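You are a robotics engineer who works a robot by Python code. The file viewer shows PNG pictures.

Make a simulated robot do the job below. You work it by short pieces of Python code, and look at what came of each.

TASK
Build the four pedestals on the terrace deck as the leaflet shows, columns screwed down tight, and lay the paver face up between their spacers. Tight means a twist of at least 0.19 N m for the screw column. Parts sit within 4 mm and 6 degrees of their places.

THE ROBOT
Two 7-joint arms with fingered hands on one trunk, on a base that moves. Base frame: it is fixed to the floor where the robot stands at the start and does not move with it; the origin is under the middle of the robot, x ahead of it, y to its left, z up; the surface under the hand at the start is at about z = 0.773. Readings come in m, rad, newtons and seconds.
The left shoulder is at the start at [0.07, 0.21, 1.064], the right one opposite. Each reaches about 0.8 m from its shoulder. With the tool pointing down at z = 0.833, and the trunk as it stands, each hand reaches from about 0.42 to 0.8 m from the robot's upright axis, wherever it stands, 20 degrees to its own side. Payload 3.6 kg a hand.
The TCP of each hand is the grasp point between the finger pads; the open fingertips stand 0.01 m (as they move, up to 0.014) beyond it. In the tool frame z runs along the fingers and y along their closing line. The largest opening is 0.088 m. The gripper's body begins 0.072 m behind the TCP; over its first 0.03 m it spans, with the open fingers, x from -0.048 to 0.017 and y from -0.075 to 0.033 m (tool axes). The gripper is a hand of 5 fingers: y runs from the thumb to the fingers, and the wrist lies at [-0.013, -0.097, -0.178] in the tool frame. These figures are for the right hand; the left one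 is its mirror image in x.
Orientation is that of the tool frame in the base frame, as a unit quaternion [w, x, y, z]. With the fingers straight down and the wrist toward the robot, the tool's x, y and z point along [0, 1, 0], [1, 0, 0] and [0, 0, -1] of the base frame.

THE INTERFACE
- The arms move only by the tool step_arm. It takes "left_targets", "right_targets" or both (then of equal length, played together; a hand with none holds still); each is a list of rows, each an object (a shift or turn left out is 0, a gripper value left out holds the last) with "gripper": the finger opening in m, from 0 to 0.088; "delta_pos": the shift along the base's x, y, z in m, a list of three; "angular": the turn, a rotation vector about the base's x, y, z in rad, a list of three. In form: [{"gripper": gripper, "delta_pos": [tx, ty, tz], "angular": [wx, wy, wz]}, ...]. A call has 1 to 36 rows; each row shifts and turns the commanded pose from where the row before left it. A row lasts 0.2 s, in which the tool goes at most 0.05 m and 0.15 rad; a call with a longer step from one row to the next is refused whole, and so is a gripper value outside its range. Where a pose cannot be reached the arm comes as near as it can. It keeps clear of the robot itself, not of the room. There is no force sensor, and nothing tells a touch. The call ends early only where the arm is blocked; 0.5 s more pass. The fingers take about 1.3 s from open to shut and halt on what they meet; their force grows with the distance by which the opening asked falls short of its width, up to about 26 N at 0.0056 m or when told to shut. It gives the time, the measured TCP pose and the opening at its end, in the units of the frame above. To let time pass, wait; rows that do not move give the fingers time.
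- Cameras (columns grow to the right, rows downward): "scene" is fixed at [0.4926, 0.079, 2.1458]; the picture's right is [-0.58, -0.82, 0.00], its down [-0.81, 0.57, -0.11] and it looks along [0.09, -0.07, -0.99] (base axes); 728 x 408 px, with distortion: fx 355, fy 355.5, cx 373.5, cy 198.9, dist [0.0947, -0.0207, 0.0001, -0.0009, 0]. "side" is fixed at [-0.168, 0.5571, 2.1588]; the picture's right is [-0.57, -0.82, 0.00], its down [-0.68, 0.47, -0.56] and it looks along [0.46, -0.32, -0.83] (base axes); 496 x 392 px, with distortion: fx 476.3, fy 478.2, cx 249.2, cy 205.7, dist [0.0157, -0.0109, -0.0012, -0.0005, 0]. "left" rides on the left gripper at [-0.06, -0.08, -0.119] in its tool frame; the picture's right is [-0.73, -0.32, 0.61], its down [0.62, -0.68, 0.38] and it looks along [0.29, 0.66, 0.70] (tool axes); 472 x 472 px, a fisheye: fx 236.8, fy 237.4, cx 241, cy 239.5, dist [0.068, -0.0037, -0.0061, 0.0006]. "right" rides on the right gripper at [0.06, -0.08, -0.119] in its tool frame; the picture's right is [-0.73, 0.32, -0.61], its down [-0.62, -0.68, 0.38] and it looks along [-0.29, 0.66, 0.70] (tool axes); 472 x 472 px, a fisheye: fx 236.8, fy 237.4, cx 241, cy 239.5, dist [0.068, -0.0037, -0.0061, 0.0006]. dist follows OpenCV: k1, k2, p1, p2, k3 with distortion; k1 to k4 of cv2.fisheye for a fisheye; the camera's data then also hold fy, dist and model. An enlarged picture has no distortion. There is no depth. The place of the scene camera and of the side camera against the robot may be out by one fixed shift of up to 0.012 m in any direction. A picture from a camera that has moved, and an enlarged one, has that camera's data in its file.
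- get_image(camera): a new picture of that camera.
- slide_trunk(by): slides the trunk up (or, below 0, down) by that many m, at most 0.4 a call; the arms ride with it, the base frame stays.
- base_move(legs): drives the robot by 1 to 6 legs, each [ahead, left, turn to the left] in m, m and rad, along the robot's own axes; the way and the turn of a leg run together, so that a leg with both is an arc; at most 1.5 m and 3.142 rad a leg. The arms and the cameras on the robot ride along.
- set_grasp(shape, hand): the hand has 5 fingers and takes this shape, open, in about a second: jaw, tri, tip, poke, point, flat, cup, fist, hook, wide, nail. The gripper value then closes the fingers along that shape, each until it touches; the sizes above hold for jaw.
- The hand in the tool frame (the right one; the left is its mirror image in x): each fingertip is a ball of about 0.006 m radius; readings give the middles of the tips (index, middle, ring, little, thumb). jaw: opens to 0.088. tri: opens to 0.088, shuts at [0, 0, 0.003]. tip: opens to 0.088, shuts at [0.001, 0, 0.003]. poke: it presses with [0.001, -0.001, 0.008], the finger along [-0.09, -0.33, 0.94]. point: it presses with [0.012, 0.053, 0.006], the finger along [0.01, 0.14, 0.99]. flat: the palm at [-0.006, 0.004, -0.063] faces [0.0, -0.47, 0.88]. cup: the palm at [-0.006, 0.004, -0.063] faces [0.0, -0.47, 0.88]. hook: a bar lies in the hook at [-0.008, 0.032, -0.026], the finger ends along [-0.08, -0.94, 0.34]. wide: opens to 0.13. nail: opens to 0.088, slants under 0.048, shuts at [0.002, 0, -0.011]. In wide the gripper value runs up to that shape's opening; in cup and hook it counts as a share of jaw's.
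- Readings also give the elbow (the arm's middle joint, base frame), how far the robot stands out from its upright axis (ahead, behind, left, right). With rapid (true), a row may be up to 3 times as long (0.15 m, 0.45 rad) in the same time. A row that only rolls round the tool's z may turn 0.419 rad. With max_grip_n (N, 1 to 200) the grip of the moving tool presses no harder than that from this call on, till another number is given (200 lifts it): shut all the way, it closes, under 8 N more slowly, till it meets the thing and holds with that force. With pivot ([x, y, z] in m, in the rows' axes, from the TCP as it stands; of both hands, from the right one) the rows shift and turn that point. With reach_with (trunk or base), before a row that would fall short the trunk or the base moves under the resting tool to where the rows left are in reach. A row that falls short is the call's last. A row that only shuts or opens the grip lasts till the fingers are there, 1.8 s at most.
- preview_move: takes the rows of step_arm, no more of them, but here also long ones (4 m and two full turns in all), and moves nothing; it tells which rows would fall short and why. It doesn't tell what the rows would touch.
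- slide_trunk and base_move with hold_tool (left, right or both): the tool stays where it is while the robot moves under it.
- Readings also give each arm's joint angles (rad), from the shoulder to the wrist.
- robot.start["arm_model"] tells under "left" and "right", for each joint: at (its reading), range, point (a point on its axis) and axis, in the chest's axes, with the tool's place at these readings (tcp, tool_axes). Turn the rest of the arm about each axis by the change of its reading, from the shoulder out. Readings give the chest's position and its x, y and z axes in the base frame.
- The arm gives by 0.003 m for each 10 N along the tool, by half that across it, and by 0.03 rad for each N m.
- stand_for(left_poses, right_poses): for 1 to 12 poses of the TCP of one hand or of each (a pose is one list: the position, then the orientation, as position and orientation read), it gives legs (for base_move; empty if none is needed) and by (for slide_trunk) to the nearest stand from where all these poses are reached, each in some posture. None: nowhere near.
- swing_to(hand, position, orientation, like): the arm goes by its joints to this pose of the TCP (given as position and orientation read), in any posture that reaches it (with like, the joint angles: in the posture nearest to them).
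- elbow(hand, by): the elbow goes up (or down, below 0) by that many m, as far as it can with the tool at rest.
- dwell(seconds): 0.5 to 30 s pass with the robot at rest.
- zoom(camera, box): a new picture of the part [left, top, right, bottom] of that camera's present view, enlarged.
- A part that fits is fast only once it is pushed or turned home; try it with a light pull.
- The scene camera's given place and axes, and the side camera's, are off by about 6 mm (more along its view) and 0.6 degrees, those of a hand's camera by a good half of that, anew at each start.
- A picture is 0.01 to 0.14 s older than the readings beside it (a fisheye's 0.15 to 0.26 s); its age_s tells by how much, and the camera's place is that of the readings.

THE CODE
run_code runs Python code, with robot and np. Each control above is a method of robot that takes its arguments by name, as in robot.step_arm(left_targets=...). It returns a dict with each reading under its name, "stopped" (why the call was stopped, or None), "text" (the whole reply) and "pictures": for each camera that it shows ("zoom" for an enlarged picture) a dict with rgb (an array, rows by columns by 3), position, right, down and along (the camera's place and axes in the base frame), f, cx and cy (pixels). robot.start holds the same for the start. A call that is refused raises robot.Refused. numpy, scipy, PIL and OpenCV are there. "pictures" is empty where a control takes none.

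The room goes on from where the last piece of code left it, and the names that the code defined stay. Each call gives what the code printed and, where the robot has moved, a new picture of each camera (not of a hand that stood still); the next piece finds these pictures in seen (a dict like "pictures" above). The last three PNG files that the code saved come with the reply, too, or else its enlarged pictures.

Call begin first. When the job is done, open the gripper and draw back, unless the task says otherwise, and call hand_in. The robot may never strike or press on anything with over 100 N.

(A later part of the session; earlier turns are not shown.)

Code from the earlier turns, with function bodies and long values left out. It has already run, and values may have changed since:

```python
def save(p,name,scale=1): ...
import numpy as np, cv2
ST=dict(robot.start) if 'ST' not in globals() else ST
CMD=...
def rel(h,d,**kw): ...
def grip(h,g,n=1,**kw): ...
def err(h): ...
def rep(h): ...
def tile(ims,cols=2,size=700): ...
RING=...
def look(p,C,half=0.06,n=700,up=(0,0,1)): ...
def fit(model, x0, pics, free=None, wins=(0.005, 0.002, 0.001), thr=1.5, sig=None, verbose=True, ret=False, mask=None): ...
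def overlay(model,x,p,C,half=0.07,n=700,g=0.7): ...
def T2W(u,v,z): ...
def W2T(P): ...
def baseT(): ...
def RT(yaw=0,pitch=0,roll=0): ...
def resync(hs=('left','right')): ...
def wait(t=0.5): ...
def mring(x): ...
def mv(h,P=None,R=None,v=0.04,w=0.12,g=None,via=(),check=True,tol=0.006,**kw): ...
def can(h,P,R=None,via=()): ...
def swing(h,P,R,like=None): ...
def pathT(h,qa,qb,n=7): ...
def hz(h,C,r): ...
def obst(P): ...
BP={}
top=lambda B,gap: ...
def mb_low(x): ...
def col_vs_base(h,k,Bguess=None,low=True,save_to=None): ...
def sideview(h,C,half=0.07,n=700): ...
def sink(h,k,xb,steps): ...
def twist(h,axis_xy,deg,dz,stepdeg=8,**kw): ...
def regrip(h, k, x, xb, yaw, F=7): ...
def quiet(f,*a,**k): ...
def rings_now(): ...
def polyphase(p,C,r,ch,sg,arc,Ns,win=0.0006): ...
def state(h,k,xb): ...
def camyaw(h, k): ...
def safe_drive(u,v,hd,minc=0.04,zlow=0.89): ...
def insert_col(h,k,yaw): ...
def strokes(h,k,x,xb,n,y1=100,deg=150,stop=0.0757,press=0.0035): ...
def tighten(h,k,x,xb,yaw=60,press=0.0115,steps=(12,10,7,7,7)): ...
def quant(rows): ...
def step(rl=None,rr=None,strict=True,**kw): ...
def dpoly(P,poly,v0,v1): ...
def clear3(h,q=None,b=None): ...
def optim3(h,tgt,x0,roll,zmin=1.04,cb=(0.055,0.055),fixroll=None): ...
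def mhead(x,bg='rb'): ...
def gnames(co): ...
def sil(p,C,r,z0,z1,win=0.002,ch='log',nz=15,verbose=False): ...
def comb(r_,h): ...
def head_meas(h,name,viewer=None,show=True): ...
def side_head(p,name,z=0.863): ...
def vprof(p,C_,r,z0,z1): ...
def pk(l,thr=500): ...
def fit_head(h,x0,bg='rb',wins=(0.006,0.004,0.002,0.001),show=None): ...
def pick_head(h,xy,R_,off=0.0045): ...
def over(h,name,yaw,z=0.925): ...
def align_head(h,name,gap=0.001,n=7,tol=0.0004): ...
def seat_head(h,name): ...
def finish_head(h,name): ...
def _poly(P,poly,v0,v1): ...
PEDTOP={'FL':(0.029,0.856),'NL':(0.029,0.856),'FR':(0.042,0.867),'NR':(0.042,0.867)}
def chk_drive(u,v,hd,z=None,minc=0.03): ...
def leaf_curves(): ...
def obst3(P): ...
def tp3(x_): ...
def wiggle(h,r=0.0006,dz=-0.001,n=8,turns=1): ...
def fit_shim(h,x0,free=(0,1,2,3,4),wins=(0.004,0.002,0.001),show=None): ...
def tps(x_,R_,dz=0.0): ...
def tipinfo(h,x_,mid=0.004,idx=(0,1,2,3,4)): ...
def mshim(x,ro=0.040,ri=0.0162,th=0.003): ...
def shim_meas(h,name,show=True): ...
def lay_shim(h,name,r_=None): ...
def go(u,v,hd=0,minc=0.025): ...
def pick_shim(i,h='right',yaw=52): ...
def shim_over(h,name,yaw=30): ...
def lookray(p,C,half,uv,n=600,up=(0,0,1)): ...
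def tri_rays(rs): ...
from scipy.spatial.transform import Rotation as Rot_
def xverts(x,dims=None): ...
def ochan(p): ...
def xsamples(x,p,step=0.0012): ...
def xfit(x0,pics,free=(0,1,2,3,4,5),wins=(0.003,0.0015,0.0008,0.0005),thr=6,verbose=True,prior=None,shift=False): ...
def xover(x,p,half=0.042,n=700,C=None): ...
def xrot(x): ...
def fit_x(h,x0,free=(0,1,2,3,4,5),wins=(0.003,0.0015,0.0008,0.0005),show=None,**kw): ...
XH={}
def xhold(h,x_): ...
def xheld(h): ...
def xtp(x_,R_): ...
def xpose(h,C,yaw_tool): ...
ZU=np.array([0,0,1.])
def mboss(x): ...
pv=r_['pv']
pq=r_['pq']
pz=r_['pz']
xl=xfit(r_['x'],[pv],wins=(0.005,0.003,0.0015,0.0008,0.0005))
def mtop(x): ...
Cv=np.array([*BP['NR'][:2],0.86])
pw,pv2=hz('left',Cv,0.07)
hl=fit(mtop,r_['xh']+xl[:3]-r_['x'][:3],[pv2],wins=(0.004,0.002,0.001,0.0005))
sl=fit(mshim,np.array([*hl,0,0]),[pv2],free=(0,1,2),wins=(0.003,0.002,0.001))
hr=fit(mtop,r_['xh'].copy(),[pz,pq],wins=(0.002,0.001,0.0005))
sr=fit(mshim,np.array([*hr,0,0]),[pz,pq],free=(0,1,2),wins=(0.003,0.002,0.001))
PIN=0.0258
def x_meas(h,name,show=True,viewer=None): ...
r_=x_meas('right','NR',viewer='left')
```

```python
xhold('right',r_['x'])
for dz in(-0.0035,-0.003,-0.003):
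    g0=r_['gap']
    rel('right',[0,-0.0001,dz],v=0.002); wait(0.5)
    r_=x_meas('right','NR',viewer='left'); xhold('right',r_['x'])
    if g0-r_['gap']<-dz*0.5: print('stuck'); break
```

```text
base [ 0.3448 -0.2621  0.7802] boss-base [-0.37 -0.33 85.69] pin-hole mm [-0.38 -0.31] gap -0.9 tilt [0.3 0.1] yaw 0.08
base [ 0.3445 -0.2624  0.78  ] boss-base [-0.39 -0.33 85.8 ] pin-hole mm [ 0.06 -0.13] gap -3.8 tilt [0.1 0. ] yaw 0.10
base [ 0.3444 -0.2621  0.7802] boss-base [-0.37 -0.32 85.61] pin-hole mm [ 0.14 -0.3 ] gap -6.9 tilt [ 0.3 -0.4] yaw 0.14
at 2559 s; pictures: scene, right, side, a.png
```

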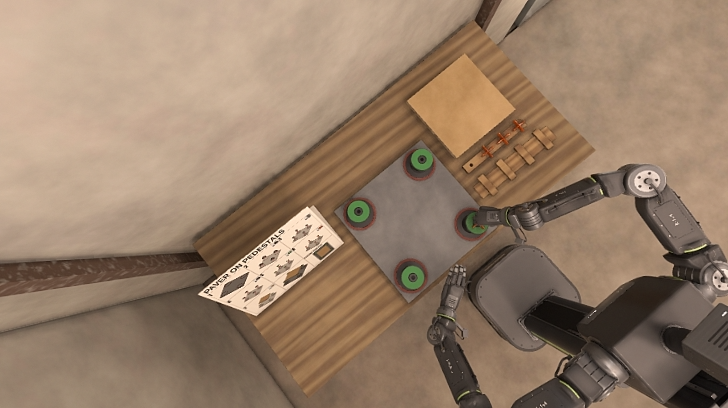

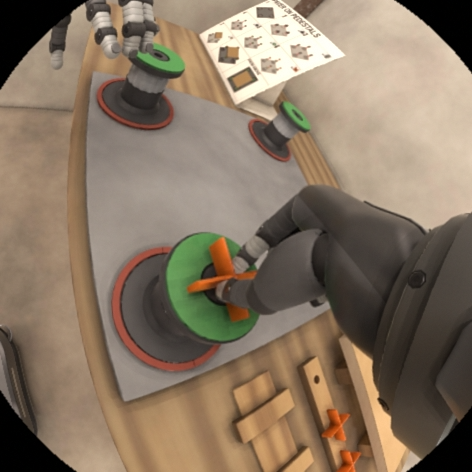

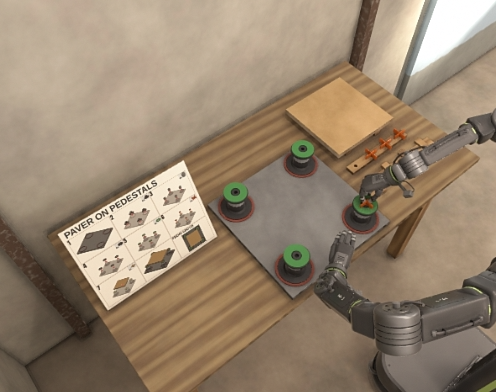

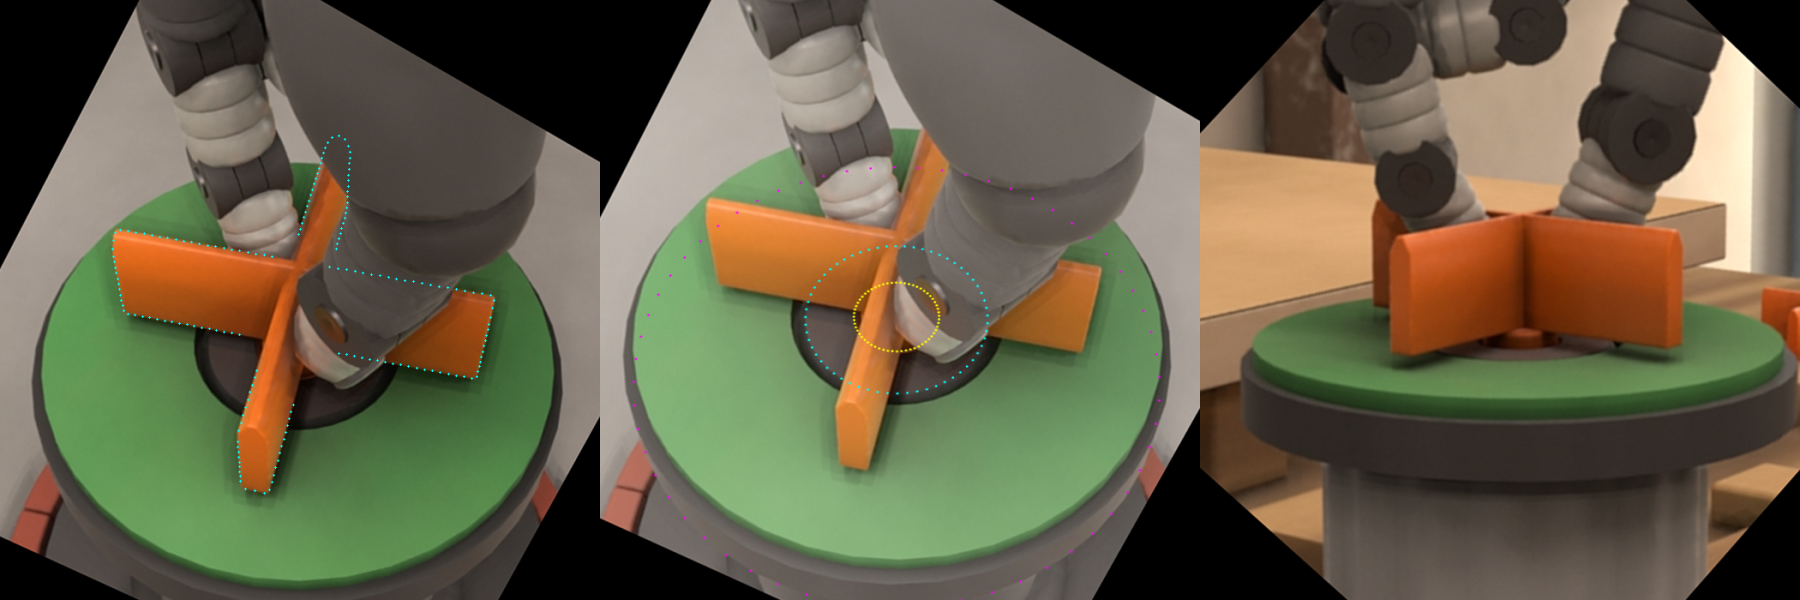

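```python
ims=[]
rel('right',[0,0,-0.0025],v=0.002); wait(0.5)
r_=x_meas('right','NR',viewer='left',show=False); xhold('right',r_['x']); ims.append(look(r_['pv'],np.array([*BP['NR'][:2],0.872]),0.045))
grip('right',0.002,n=1,max_grip_n=14)
rel('right',[0,0,-0.003],v=0.002); wait(0.5); print(err('right')[0])
r_=x_meas('right','NR',viewer='left',show=False); xhold('right',r_['x']); ims.append(look(r_['pv'],np.array([*BP['NR'][:2],0.872]),0.045))
grip('right',0.002,n=1,max_grip_n=6)
rel('right',[0,0,0.0055],v=0.002); wait(0.5); print(err('right')[0])
r_=x_meas('right','NR',viewer='left',show=False); xhold('right',r_['x']); ims.append(look(r_['pv'],np.array([*BP['NR'][:2],0.872]),0.045))
save(tile(ims,cols=3,size=600),'a.png')
```

```text
base [ 0.3444 -0.2625  0.7804] boss-base [-0.37 -0.35 85.5 ] pin-hole mm [ 0.17 -0.13] gap -8.9 tilt [-0.2 -0. ] yaw 0.31
[0.5376 0.6147 4.0226]
base [ 0.3445 -0.2624  0.7776] boss-base [-0.31 -0.06 85.59] pin-hole mm [ 0.27 -0.13] gap -8.3 tilt [-0.1  0. ] yaw 1.51
[ 0.7376  0.6147 -0.6774]
base [ 0.3447 -0.2617  0.7807] boss-base [-0.43 -0.66 85.95] pin-hole mm [0.29 0.1 ] gap -7.0 tilt [-1.9 -1.7] yaw 0.58
at 2565 s; pictures: scene, side, a.png
```

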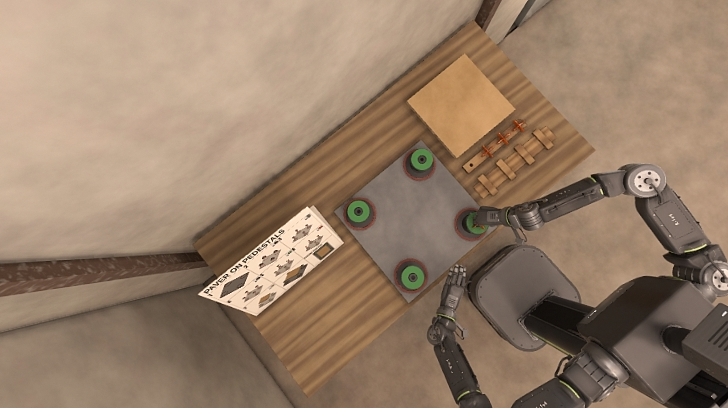

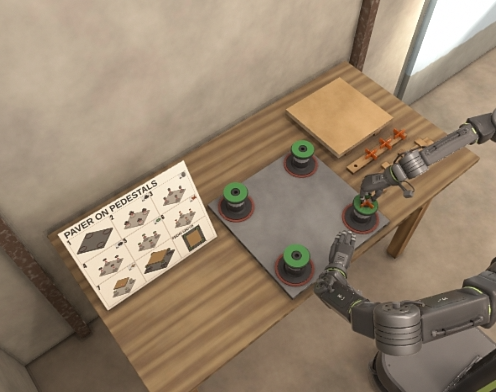

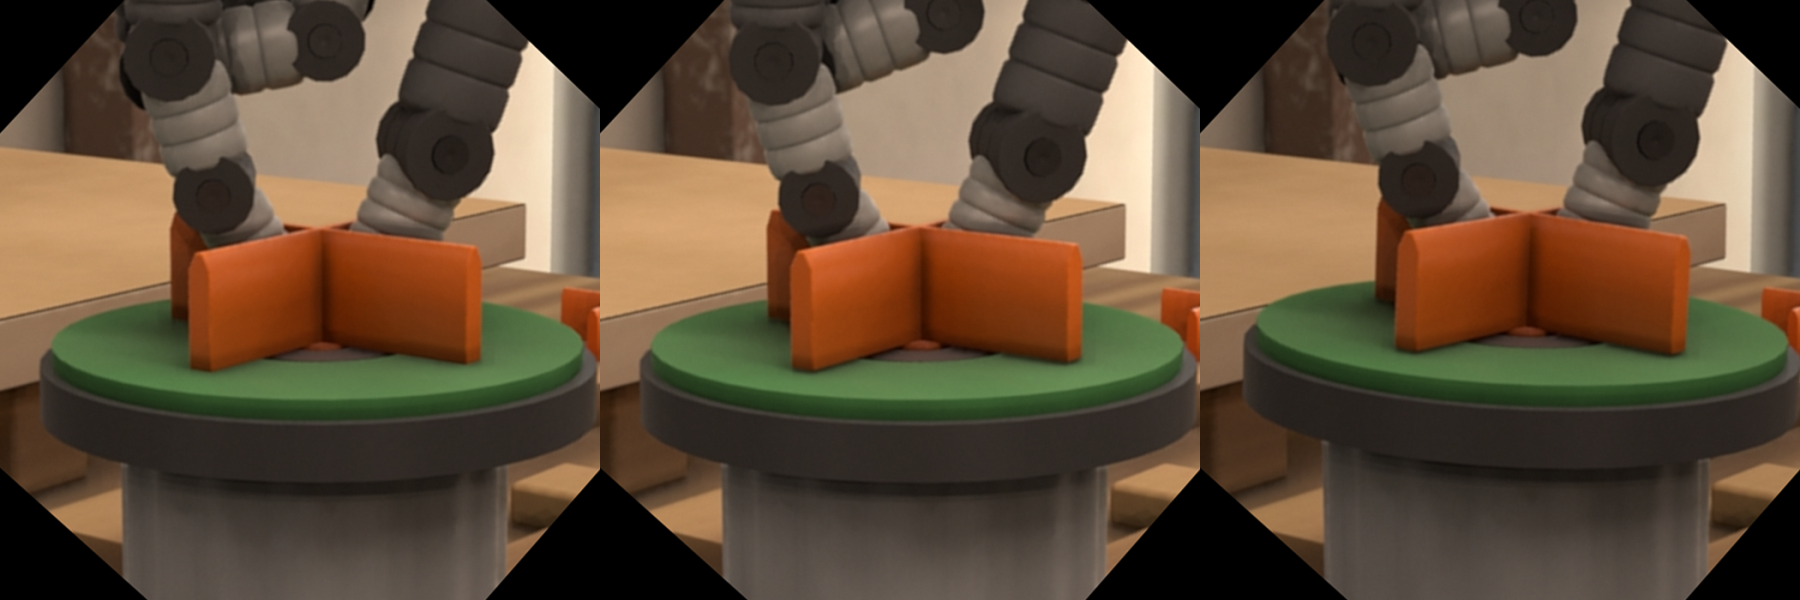

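```python
ims=[]
rel('right',[0,0,-0.003],v=0.002); wait(0.5)
r_=x_meas('right','NR',viewer='left',show=False); xhold('right',r_['x']); ims.append(look(r_['pv'],np.array([*BP['NR'][:2],0.872]),0.045))
grip('right',0.03,n=2); wait(0.5)
r_=x_meas('right','NR',viewer='left',show=False); ims.append(look(r_['pv'],np.array([*BP['NR'][:2],0.872]),0.045))
print('disc',pk(vprof(r_['pv'],np.array([0.3459,-0.2666,0.85]),0.0418,0.845,0.87)))
print('disc before',pk(vprof(pv2,np.array([0.3459,-0.2666,0.85]),0.0418,0.845,0.87)))
ims.append(xover(r_['x'],r_['pq'],0.045))
save(tile(ims,cols=3,size=600),'a.png')
```

```text
base [ 0.3445 -0.2623  0.7797] boss-base [-0.37 -0.15 85.54] pin-hole mm [ 0.25 -0.13] gap -8.2 tilt [-0.2 -0. ] yaw 0.40
base [ 0.3447 -0.2623  0.7807] boss-base [-0.48 -0.18 85.71] pin-hole mm [0.5  0.03] gap -8.8 tilt [-0. -0.] yaw 0.47
disc [(851.9, -1319), (853.8, 1550), (861.8, 1321), (862.5, -1337), (864.1, 693), (865.4, 1919)]
disc before [(851.1, -1027), (853.75, 1225), (861.7, 1064), (862.55, -784), (865.35, 1793)]
at 2568 s; pictures: scene, right, side, a.png
```

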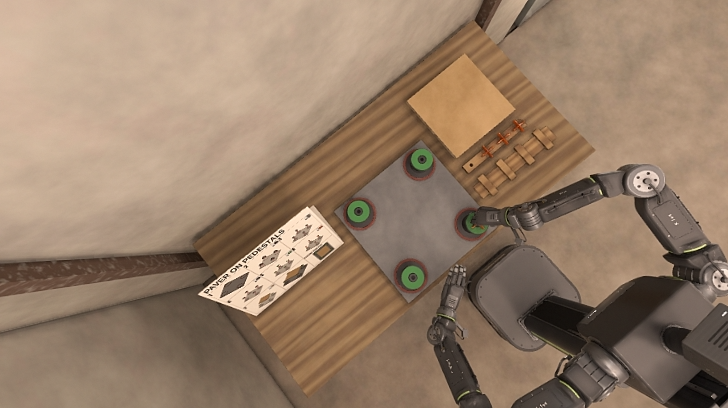

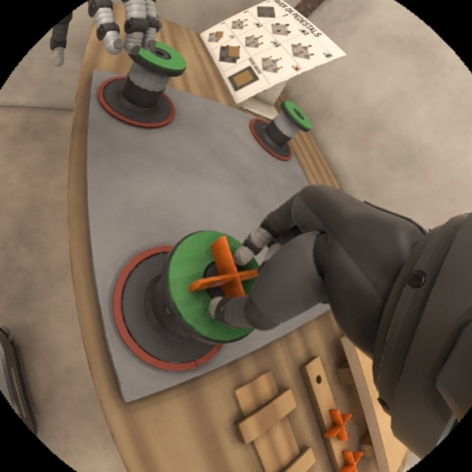

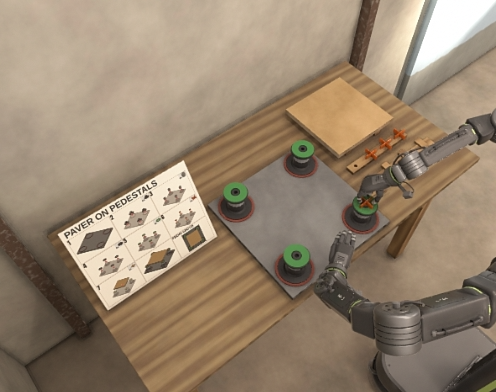

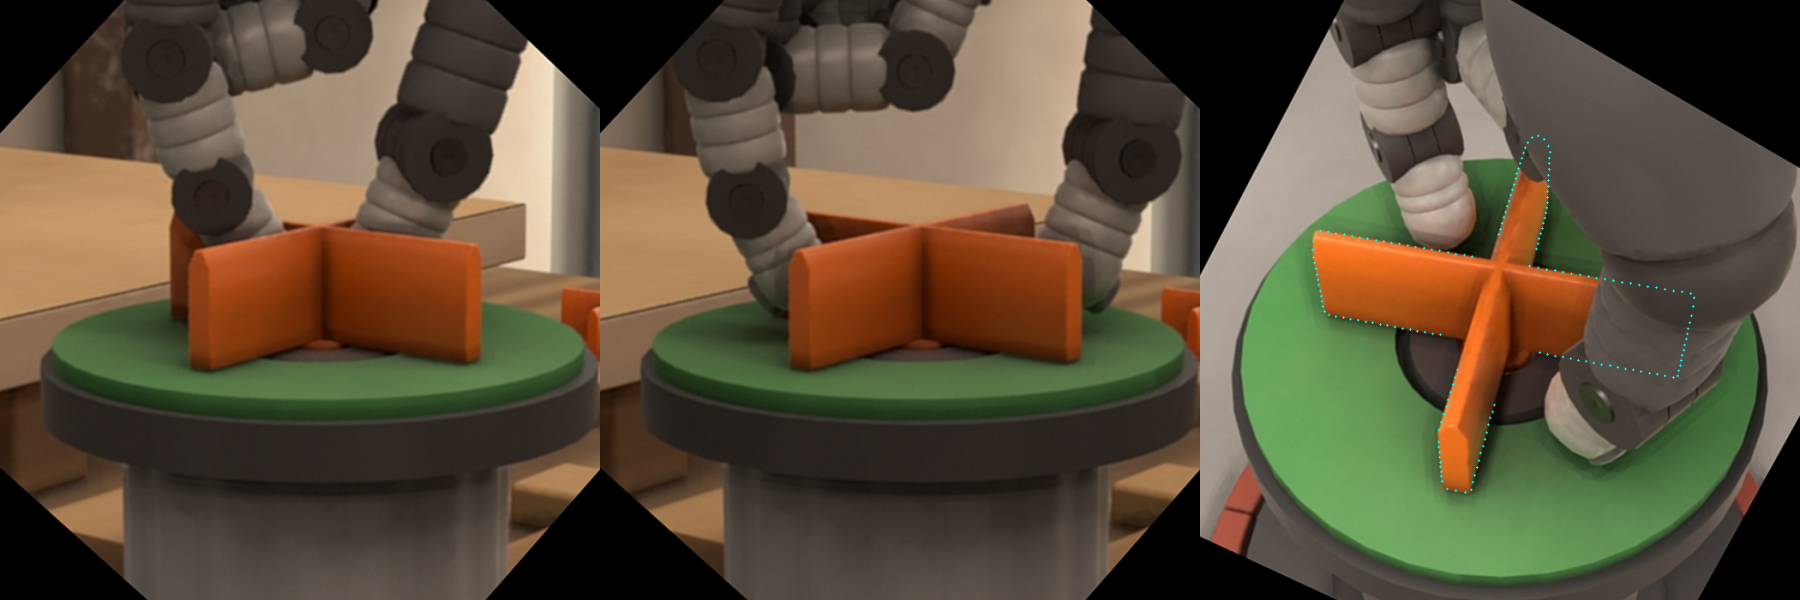

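```python
ims=[]; z0=CMD['right'][0][2]
grip('right',0.032,n=1,max_grip_n=200)
for dz in(-0.004,-0.004,-0.003,-0.003):
    rel('right',[0,0,dz],v=0.002); wait(0.5)
    e=err('right'); print(round(CMD['right'][0][2]-z0,4),e[0].round(1),e[1].round(2),ST['right_fingertips'][0],ST['right_fingertips'][4],ST['stopped'])
    Cv=np.array([*BP['NR'][:2],0.872]); pw,pv=hz('left',Cv,0.05); ims.append(look(pv,Cv,0.05))
    print('   disc',pk(vprof(pv,np.array([0.3459,-0.2666,0.85]),0.0418,0.845,0.87)))
    if e[0][2]>11: break
mv('right',np.array([*CMD['right'][0][:2],z0]),CMD['right'][1],v=0.004); wait(0.5)
r_=x_meas('right','NR',viewer='left',show=False); ims.append(look(r_['pv'],Cv,0.05))
save(tile(ims,cols=3,size=600),'a.png')
```

```text
-0.004 [-0.6 -0.3  0.2] [-0.05  0.14 -0.11] [0.0002, 0.0224, 0.0029] [0.0, -0.0229, 0.0034] None
   disc [(851.85, -1306), (853.8, 1566), (861.75, 1292), (862.45, -1286), (864.05, 697), (865.35, 1890)]
-0.008 [-0.2 -0.7  2.4] [-0.05  0.14 -0.22] [0.0002, 0.0224, 0.0029] [-0.0005, -0.0236, 0.0022] None
   disc [(851.6, -1304), (853.5, 1553), (861.5, 1237), (862.2, -1233), (863.75, 686), (865.05, 1890)]
-0.011 [-0.2 -0.7  6. ] [-0.11  0.29 -0.22] [-0.0002, 0.0218, 0.0025] [-0.0007, -0.0231, 0.0021] None
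   disc [(851.35, -1276), (853.25, 1542), (861.25, 1282), (861.95, -1250), (863.55, 682), (864.85, 1882)]
off: (array([-0.4624, -0.6853,  9.0226]), array([-0.113 ,  0.2844, -0.1098])) clock: 2572.9
left_position: [0.2317, -0.077, 0.8898]
left_orientation: [0.288, 0.911, 0.28, 0.091]
left_grip_width: 0.0995
left_shape: wide
left_fingertips: [[-0.0046, 0.0558, -0.0012], [0.0092, 0.0576, -0.0019], [0.0228, 0.0597, -0.0039], [0.0352, 0.051, -0.0171], [0.0007, -0.0574, -0.0033]]
left_joint angles: [-0.552, 1.993, -0.204, 1.902, 0.661, 0.784, 0.658]
left_elbow: [-0.058, 0.1001, 1.191]
right_position: [0.3429, -0.2657, 0.8748]
right_orientation: [-0.016, 0.348, 0.937, 0.012]
right_grip_width: 0.0317
right_shape: tip
right_fingertips: [[-0.0002, 0.0218, 0.0025], [-0.0073, -0.0042, -0.0411], [-0.0204, -0.0063, -0.0475], [-0.0311, -0.0073, -0.0517], [-0.0009, -0.0219, 0.003]]
right_joint angles: [1.669, 0.229, -1.874, 1.578, 1.23, -0.742, 0.794]
right_elbow: [0.2161, -0.6229, 1.1294]
right joints allow a turn about the tool's z of: [1.571, -1.396]
trunk travel left (down, up): [-0.641, 0.299]
robot x, y, heading: [-0.179, -0.4033, 0.072]
stands out: [0.58, 0.267, 0.562, 0.319]
chest position: [-0.1772, -0.4004, 1.1084]
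chest axes: [[0.997, 0.0769, 0.0005], [-0.0769, 0.997, -0.0003], [-0.0006, 0.0003, 1.0]]
Traceback (most recent call last):
  File "code179", line 5, in <module>
    rel('right',[0,0,dz],v=0.002); wait(0.5)
    ~~~^^^^^^^^^^^^^^^^^^^^^^^^^^
Stop: off
at 2573 s; pictures: scene, right, side, 3196_zoom.png, 3201_zoom.png, 3206_zoom.png
```

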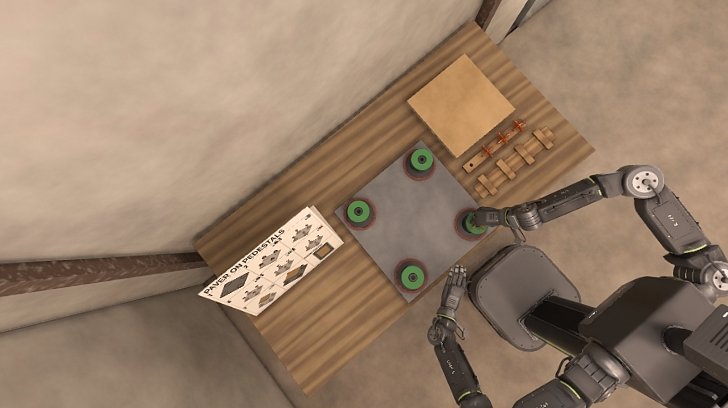

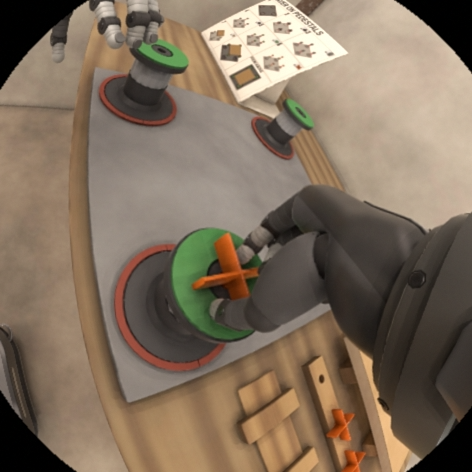

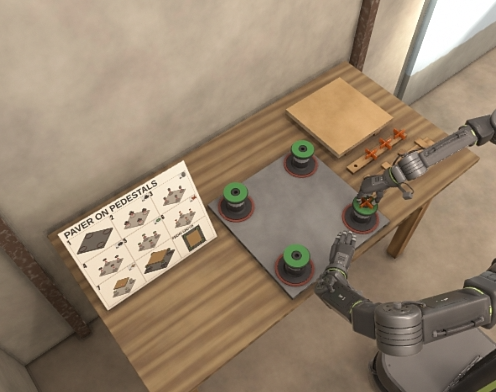

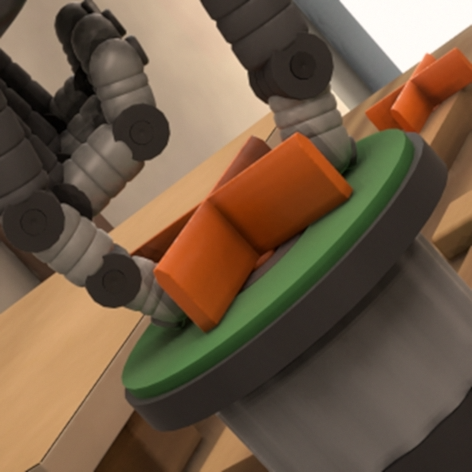

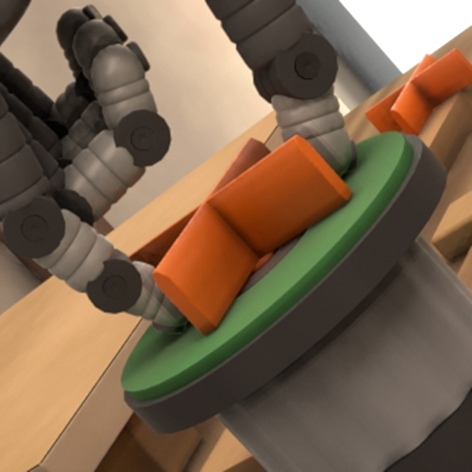

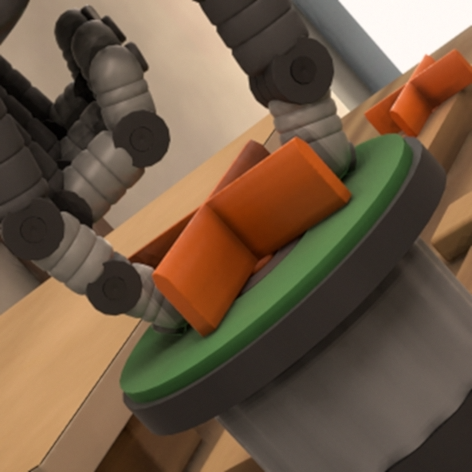

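```python
mv('right',np.array([*CMD['right'][0][:2],z0]),CMD['right'][1],v=0.004); wait(0.5)
ims=[]; Cv=np.array([*BP['NR'][:2],0.84])
r_=x_meas('right','NR',show=False)
def sidez():
    pw,pv=hz('left',Cv,0.07); Cq=np.array([0.3459,-0.2666,0.85])
    print('   disc',pk(vprof(pv,Cq,0.0418,0.845,0.87),900),'knurl',pk(vprof(pv,Cq,0.0285,0.81,0.83),1500))
    ims.append(look(pv,Cv,0.07))
sidez()
d=xtp(r_['x'],CMD['right'][1])-CMD['right'][0]; print(d*1e3)
rel('right',d,v=0.002)
grip('right',0.002,n=3,max_grip_n=4); wait(0.5); grip('right',0.002,n=1,max_grip_n=7)
sidez()
rel('right',[0,0,0.003],v=0.002); wait(0.5)
sidez()
rel('right',[0,0,-0.0035],v=0.002); wait(0.5)
sidez()
xhold('right',r_['x']); r_=x_meas('right','NR',show=False)
save(tile(ims,cols=2,size=600),'a.png')
```

```text
base [ 0.3443 -0.2624  0.7796] boss-base [-0.51  0.04 85.69] pin-hole mm [0.53 0.03] gap -8.7 tilt [ 0.  -0.1] yaw -0.04
   disc [(850.85, -1026), (853.55, 1148), (861.45, 1061), (865.05, 1821)] knurl [(819.1, 2407)]
[ 1.4335  3.0349 -1.8925]
   disc [(851.1, -1048), (853.75, 1151), (861.7, 1021), (865.25, 1668)] knurl [(819.25, 2440)]
   disc [(852.95, -1051), (855.6, 1054), (867.1, 1543)] knurl [(819.3, 2425)]
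   disc [(850.95, -1027), (853.6, 1170), (861.55, 1032), (865.15, 1758)] knurl [(819.2, 2430)]
base [ 0.3439 -0.2622  0.7796] boss-base [ 0.06  0.73 85.59] pin-hole mm [ 0.3  -0.07] gap -8.3 tilt [-0.2  0. ] yaw 3.99
at 2581 s; pictures: scene, right, side, a.png
```

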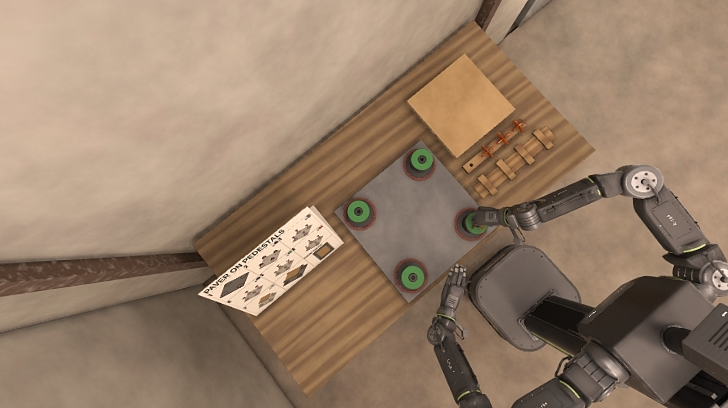

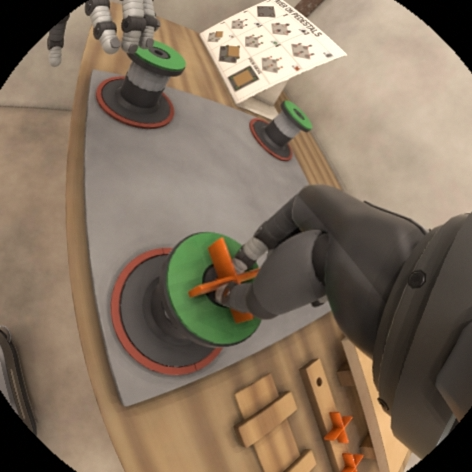

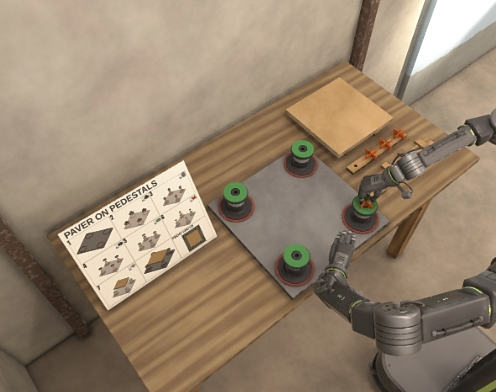

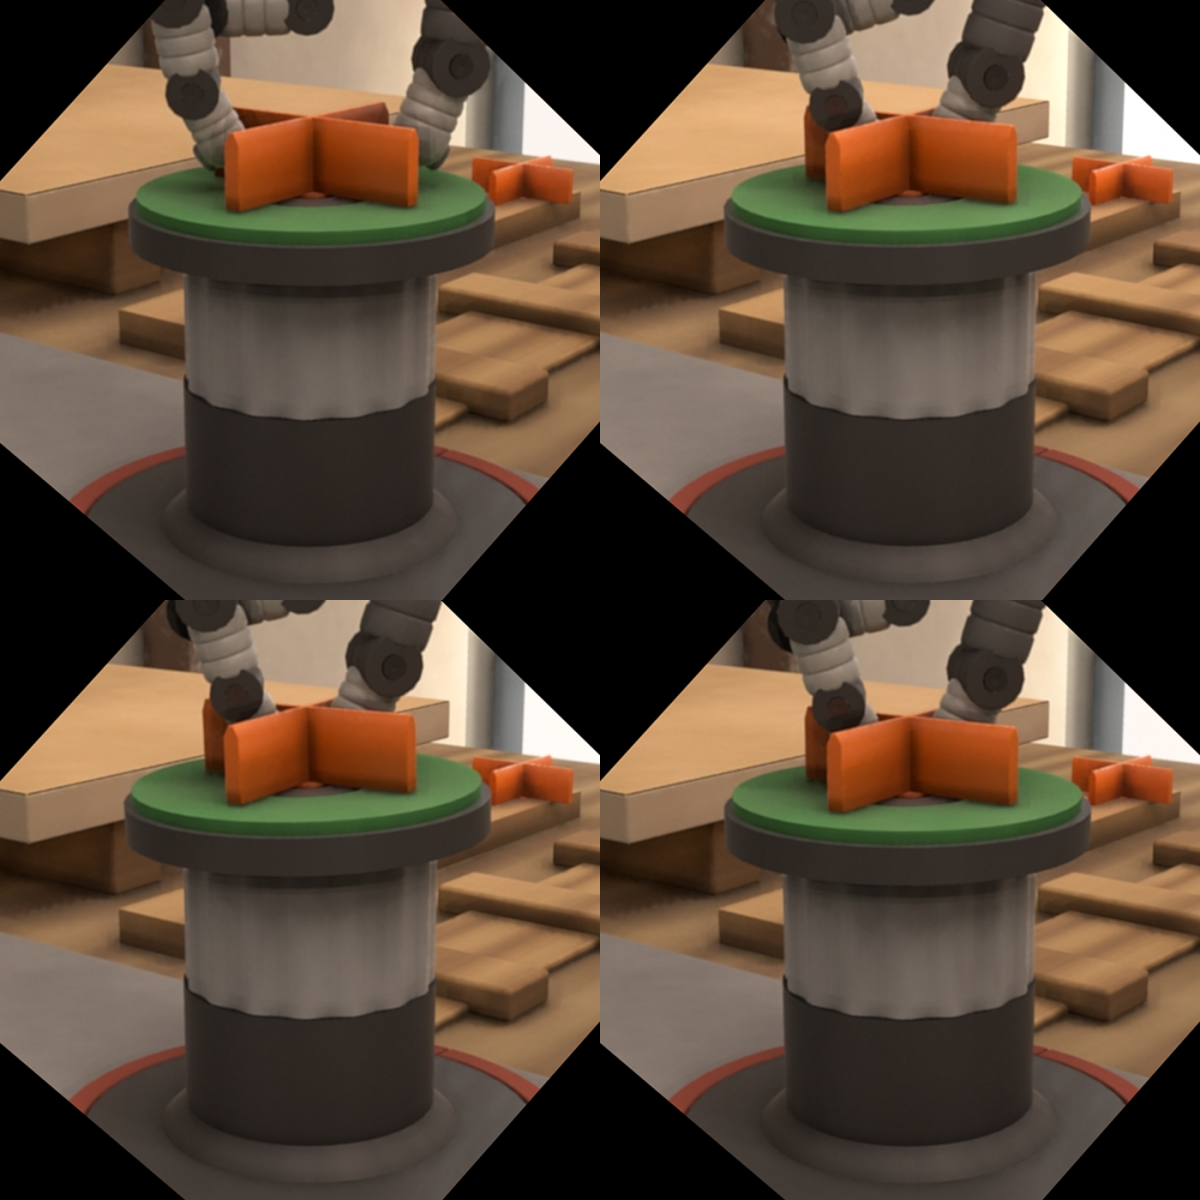

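```python
def square_x(h,name,r_,tol=0.25):
    for i in range(3):
        yw=np.degrees(r_['x'][5]*10)
        if abs(yw)<tol: break
        Rz_=Rot_.from_rotvec([0,0,-np.radians(yw)]).as_matrix(); c=r_['x'][:3].copy(); P,R=CMD[h]
        xhold(h,r_['x'])
        mv(h,c+Rz_@(P-c),Rz_@R,v=0.002,w=0.02); wait(0.5)
        r_=x_meas(h,name,show=False)
    return r_
def release_x(h,name,r_):
    x_=r_['x'].copy()
    grip(h,0.03,n=2); wait(0.5)
    rel(h,[0,0,0.025],v=0.008); wait(0.5)
    xhold(h,x_); r_=x_meas(h,name)
    xr_=fit(mring,np.array([*RING[name][:2],r_['xb'][2]]),[r_['pz']],wins=(0.004,0.002,0.001),verbose=False)
    dd=r_['x'][:3]-xr_[:3]; print('cross-ring (u,v) mm',((W2T(r_['x'][:3])-W2T(xr_[:3]))*1e3).round(2))
    rel(h,[0,0,0.04],v=0.025)
    return r_
r_=square_x('right','NR',r_)
r_=release_x('right','NR',r_)
```

```text
base [ 0.3442 -0.2619  0.7803] boss-base [-0.34  0.47 85.51] pin-hole mm [ 0.35 -0.1 ] gap -8.5 tilt [-0.2  0.1] yaw 1.00
base [ 0.3441 -0.2618  0.7802] boss-base [-0.28  0.48 85.56] pin-hole mm [ 0.41 -0.09] gap -8.5 tilt [-0.3 -0. ] yaw -0.04
base [ 0.3446 -0.2622  0.7808] boss-base [-0.17  0.46 85.49] pin-hole mm [0.41 0.01] gap -8.6 tilt [0.1 0. ] yaw -0.42
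cross-ring (u,v) mm [  0.74   0.06 102.85]
at 2589 s; pictures: scene, right, side, a.png
```

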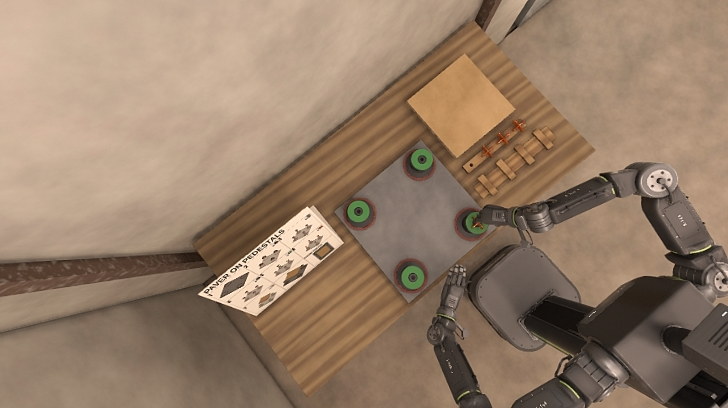

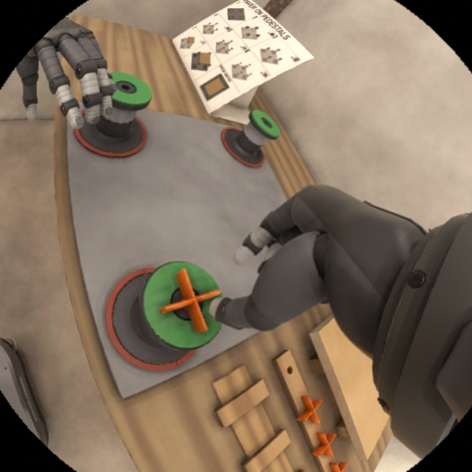

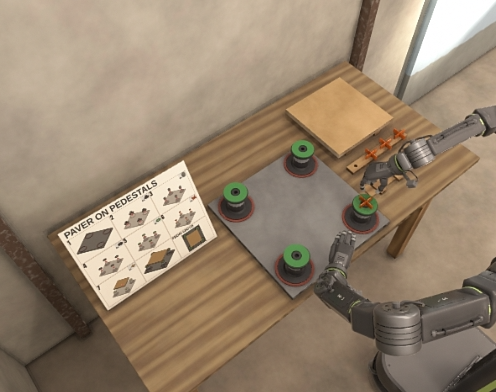

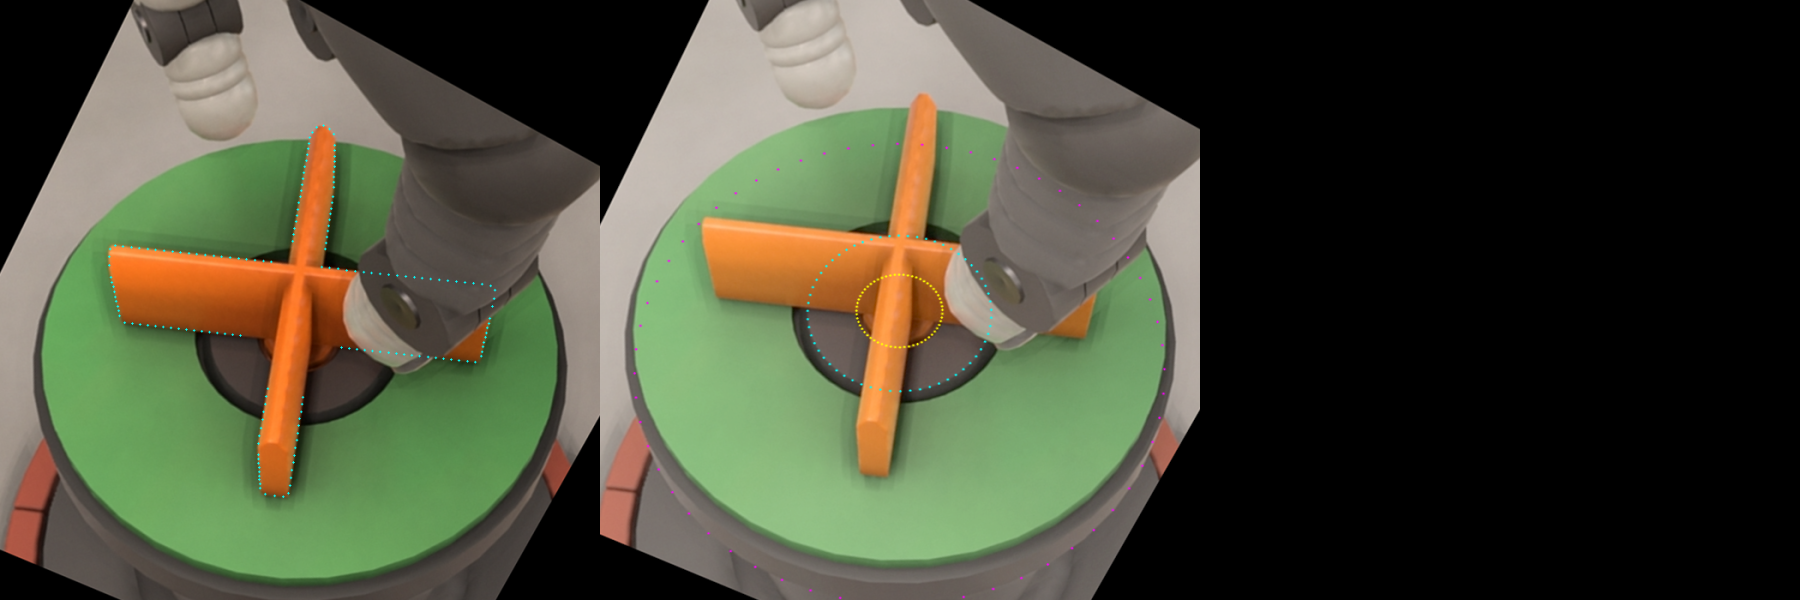

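```python
for k in PEDTOP: PEDTOP[k]=(0.042,0.884)
mv('left',T2W(-0.27,0.06,0.99),RT(-40,15))
go(-0.80,-0.25)
qlp=np.array([1.86,1.74,-1.59,2.42,1.22,-1.4,0.95])
pathT('left',ST['left_joint angles'],qlp)
b=baseT()
swing('left',T2W(b[0]+0.38,b[1]+0.37,b[3]-0.11),RT(15),like=qlp); resync(); rep('left')
```

```text
{'sheet': (0.443, 'left', 'fing'), 'strut': (0.483, 'left', 'fing'), 'foot': (0.446, 'left', 'tips'), 'ped': (0.047, 'right', 'thumb'), 'wall': (0.564, 'right', 'fing'), 'body': (0.324,)}
base now [-0.8022 -0.2511] head -0.00 z 1.1008
[[-0.391, 0.06, 0.991], [-0.707, 0.159, 1.335]] low 0.966 (0.81, 'fing') (0.54, 'fing')
[[-0.382, 0.13, 1.013], [-0.774, 0.189, 1.303]] low 0.984 (0.81, 'tips') (0.518, 'tips')
[[-0.39, 0.176, 1.013], [-0.817, 0.215, 1.252]] low 0.981 (0.822, 'tips') (0.516, 'tips')
[[-0.398, 0.188, 0.997], [-0.834, 0.236, 1.194]] low 0.967 (0.83, 'tips') (0.514, 'tips')
[[-0.403, 0.173, 0.98], [-0.824, 0.252, 1.142]] low 0.956 (0.834, 'tips') (0.51, 'tips')
[[-0.409, 0.144, 0.973], [-0.794, 0.262, 1.106]] low 0.956 (0.837, 'fing') (0.515, 'tips')
[[-0.423, 0.119, 0.982], [-0.755, 0.267, 1.093]] low 0.970 (0.846, 'fing') (0.533, 'tips')
left cmd [ 0.0542 -0.012   0.9908] yaw 19.4 err mm [ 0.7  0.7 -0.6] deg [-0.21  0.29  0.21] fk-cmd [-1.3  0.6 -0.1] grip 0.0995 q [ 1.55  1.73 -1.23  2.4   1.28 -1.4   0.96] chestz 1.0931
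left cmd [ 0.0539 -0.0114  0.9904] yaw 19.6 err mm [ 1.   0.1 -0.2] deg [0.02 0.11 0.03] fk-cmd [-1.  -0.1  0.2] grip 0.0995 q [ 1.55  1.73 -1.23  2.4   1.28 -1.4   0.96] chestz 1.0931
at 2596 s; pictures: scene, right, left, side
```

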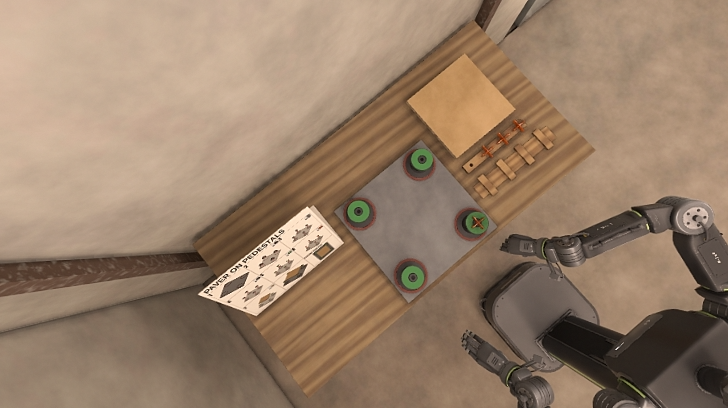

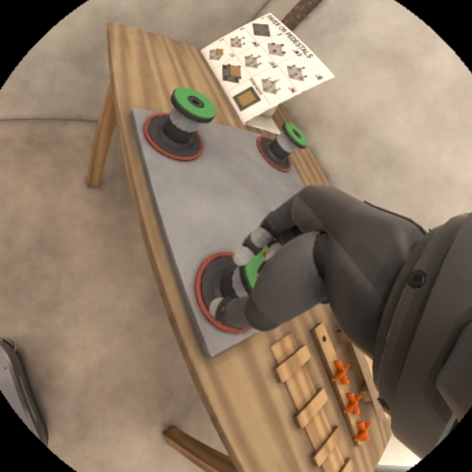

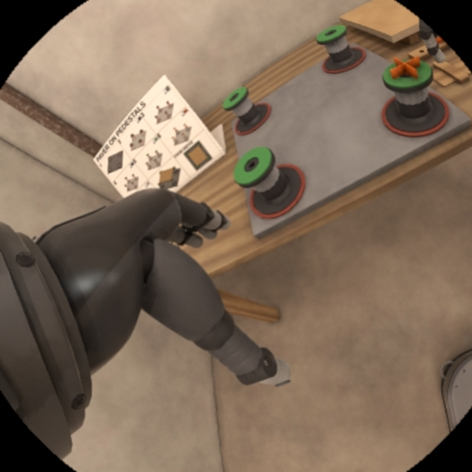

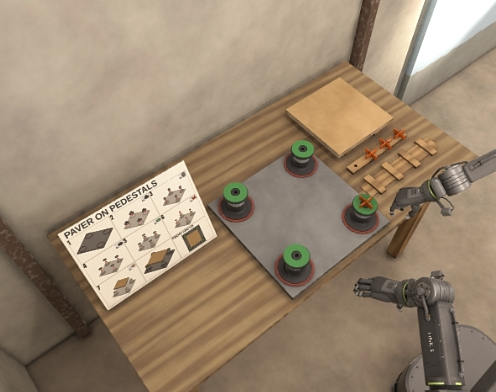

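```python
def pick_x(v0,h='right',yaw=45):
    R_=RT(yaw); ims=[]
    x_=np.array([*T2W(0.0205,v0,0.7915),0,0,0])
    assert can(h,xtp(x_,R_),R_,via=[(xtp(x_,R_)+[0,0,0.13],R_)])
    mv(h,xtp(x_,R_)+[0,0,0.13],R_,g=0.03)
    mv(h,xtp(x_,R_)+[0,0,0.045],R_,v=0.025); wait(0.5)
    x_=fit_x(h,x_,free=(0,1,2,5),wins=(0.006,0.004,0.002,0.001,0.0005),show=ims)
    R_=RT(yaw+np.degrees(x_[5]*10))
    mv(h,xtp(x_,R_)+[0,0,0.018],R_,v=0.015); wait(0.5)
    x_=fit_x(h,x_,free=(0,1,2,5))
    assert abs(x_[2]-0.7915)<0.003
    mv(h,xtp(x_,R_)+[0,0,0.001],R_,v=0.006); wait(0.5)
    for i in range(3):
        x_=fit_x(h,x_,free=(0,1,2,5),verbose=False); d=xtp(x_,R_)-CMD[h][0]; print('corr',(d*1e3).round(1))
        assert np.linalg.norm(d)<0.004
        if np.linalg.norm(d[:2])<0.0005 and abs(d[2])<0.0008: break
        rel(h,d*0.8,v=0.002); wait(0.5)
    grip(h,0.002,n=3,max_grip_n=4); wait(0.7)
    x_=fit_x(h,x_,show=ims); xhold(h,x_)
    rel(h,[0,0,0.005],v=0.002); rel(h,[0,0,0.007],v=0.003); wait(0.5)
    x_=fit_x(h,xheld(h),wins=(0.004,0.002,0.001,0.0005)); xhold(h,x_)
    rel(h,[0,0,0.03],v=0.01); wait(0.5)
    x_=fit_x(h,xheld(h),wins=(0.004,0.002,0.001,0.0005),show=ims); xhold(h,x_); print(XH[h][0],ST[h+'_grip_width'])
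    save(tile(ims,cols=3,size=600),'a.png')
b=baseT()
mv('right',T2W(b[0]+0.53,b[1]-0.16,0.945),RT(45))
go(-0.52,-0.23)
pick_x(-0.390)
```

```text
{'sheet': (0.293, 'left', 'tips'), 'strut': (0.326, 'left', 'tips'), 'foot': (0.306, 'left', 'tips'), 'ped': (0.096, 'left', 'thumb'), 'wall': (0.402, 'right', 'fing'), 'body': (0.213,)}
base now [-0.5208 -0.2292] head 0.06 z 1.0992
xfit T [  18.4 -391.   790.7] tilt [0. 0.] yaw -0.06 n 180 inl 180 med 0.03  
xfit T [  19.3 -389.6  791.6] tilt [0. 0.] yaw -0.15 n 139 inl 139 med 0.03  
corr [ 0.6  0.5 -1.8]
corr [-0.8 -0.7 -0.2]
corr [ 0.1 -0.6  0.2]
xfit T [  19.9 -388.9  790.8] tilt [-0.7  0. ] yaw 1.97 n 135 inl 135 med 0.02  
xfit T [  20.  -388.8  802.7] tilt [0.  1.4] yaw 2.48 n 135 inl 134 med 0.02  
xfit T [  19.9 -388.8  832.8] tilt [0.  1.4] yaw 2.50 n 128 inl 127 med 0.01  
[ 0.0004  0.0008 -0.004 ] 0.0039
at 2617 s; pictures: scene, right, left, side, a.png
```

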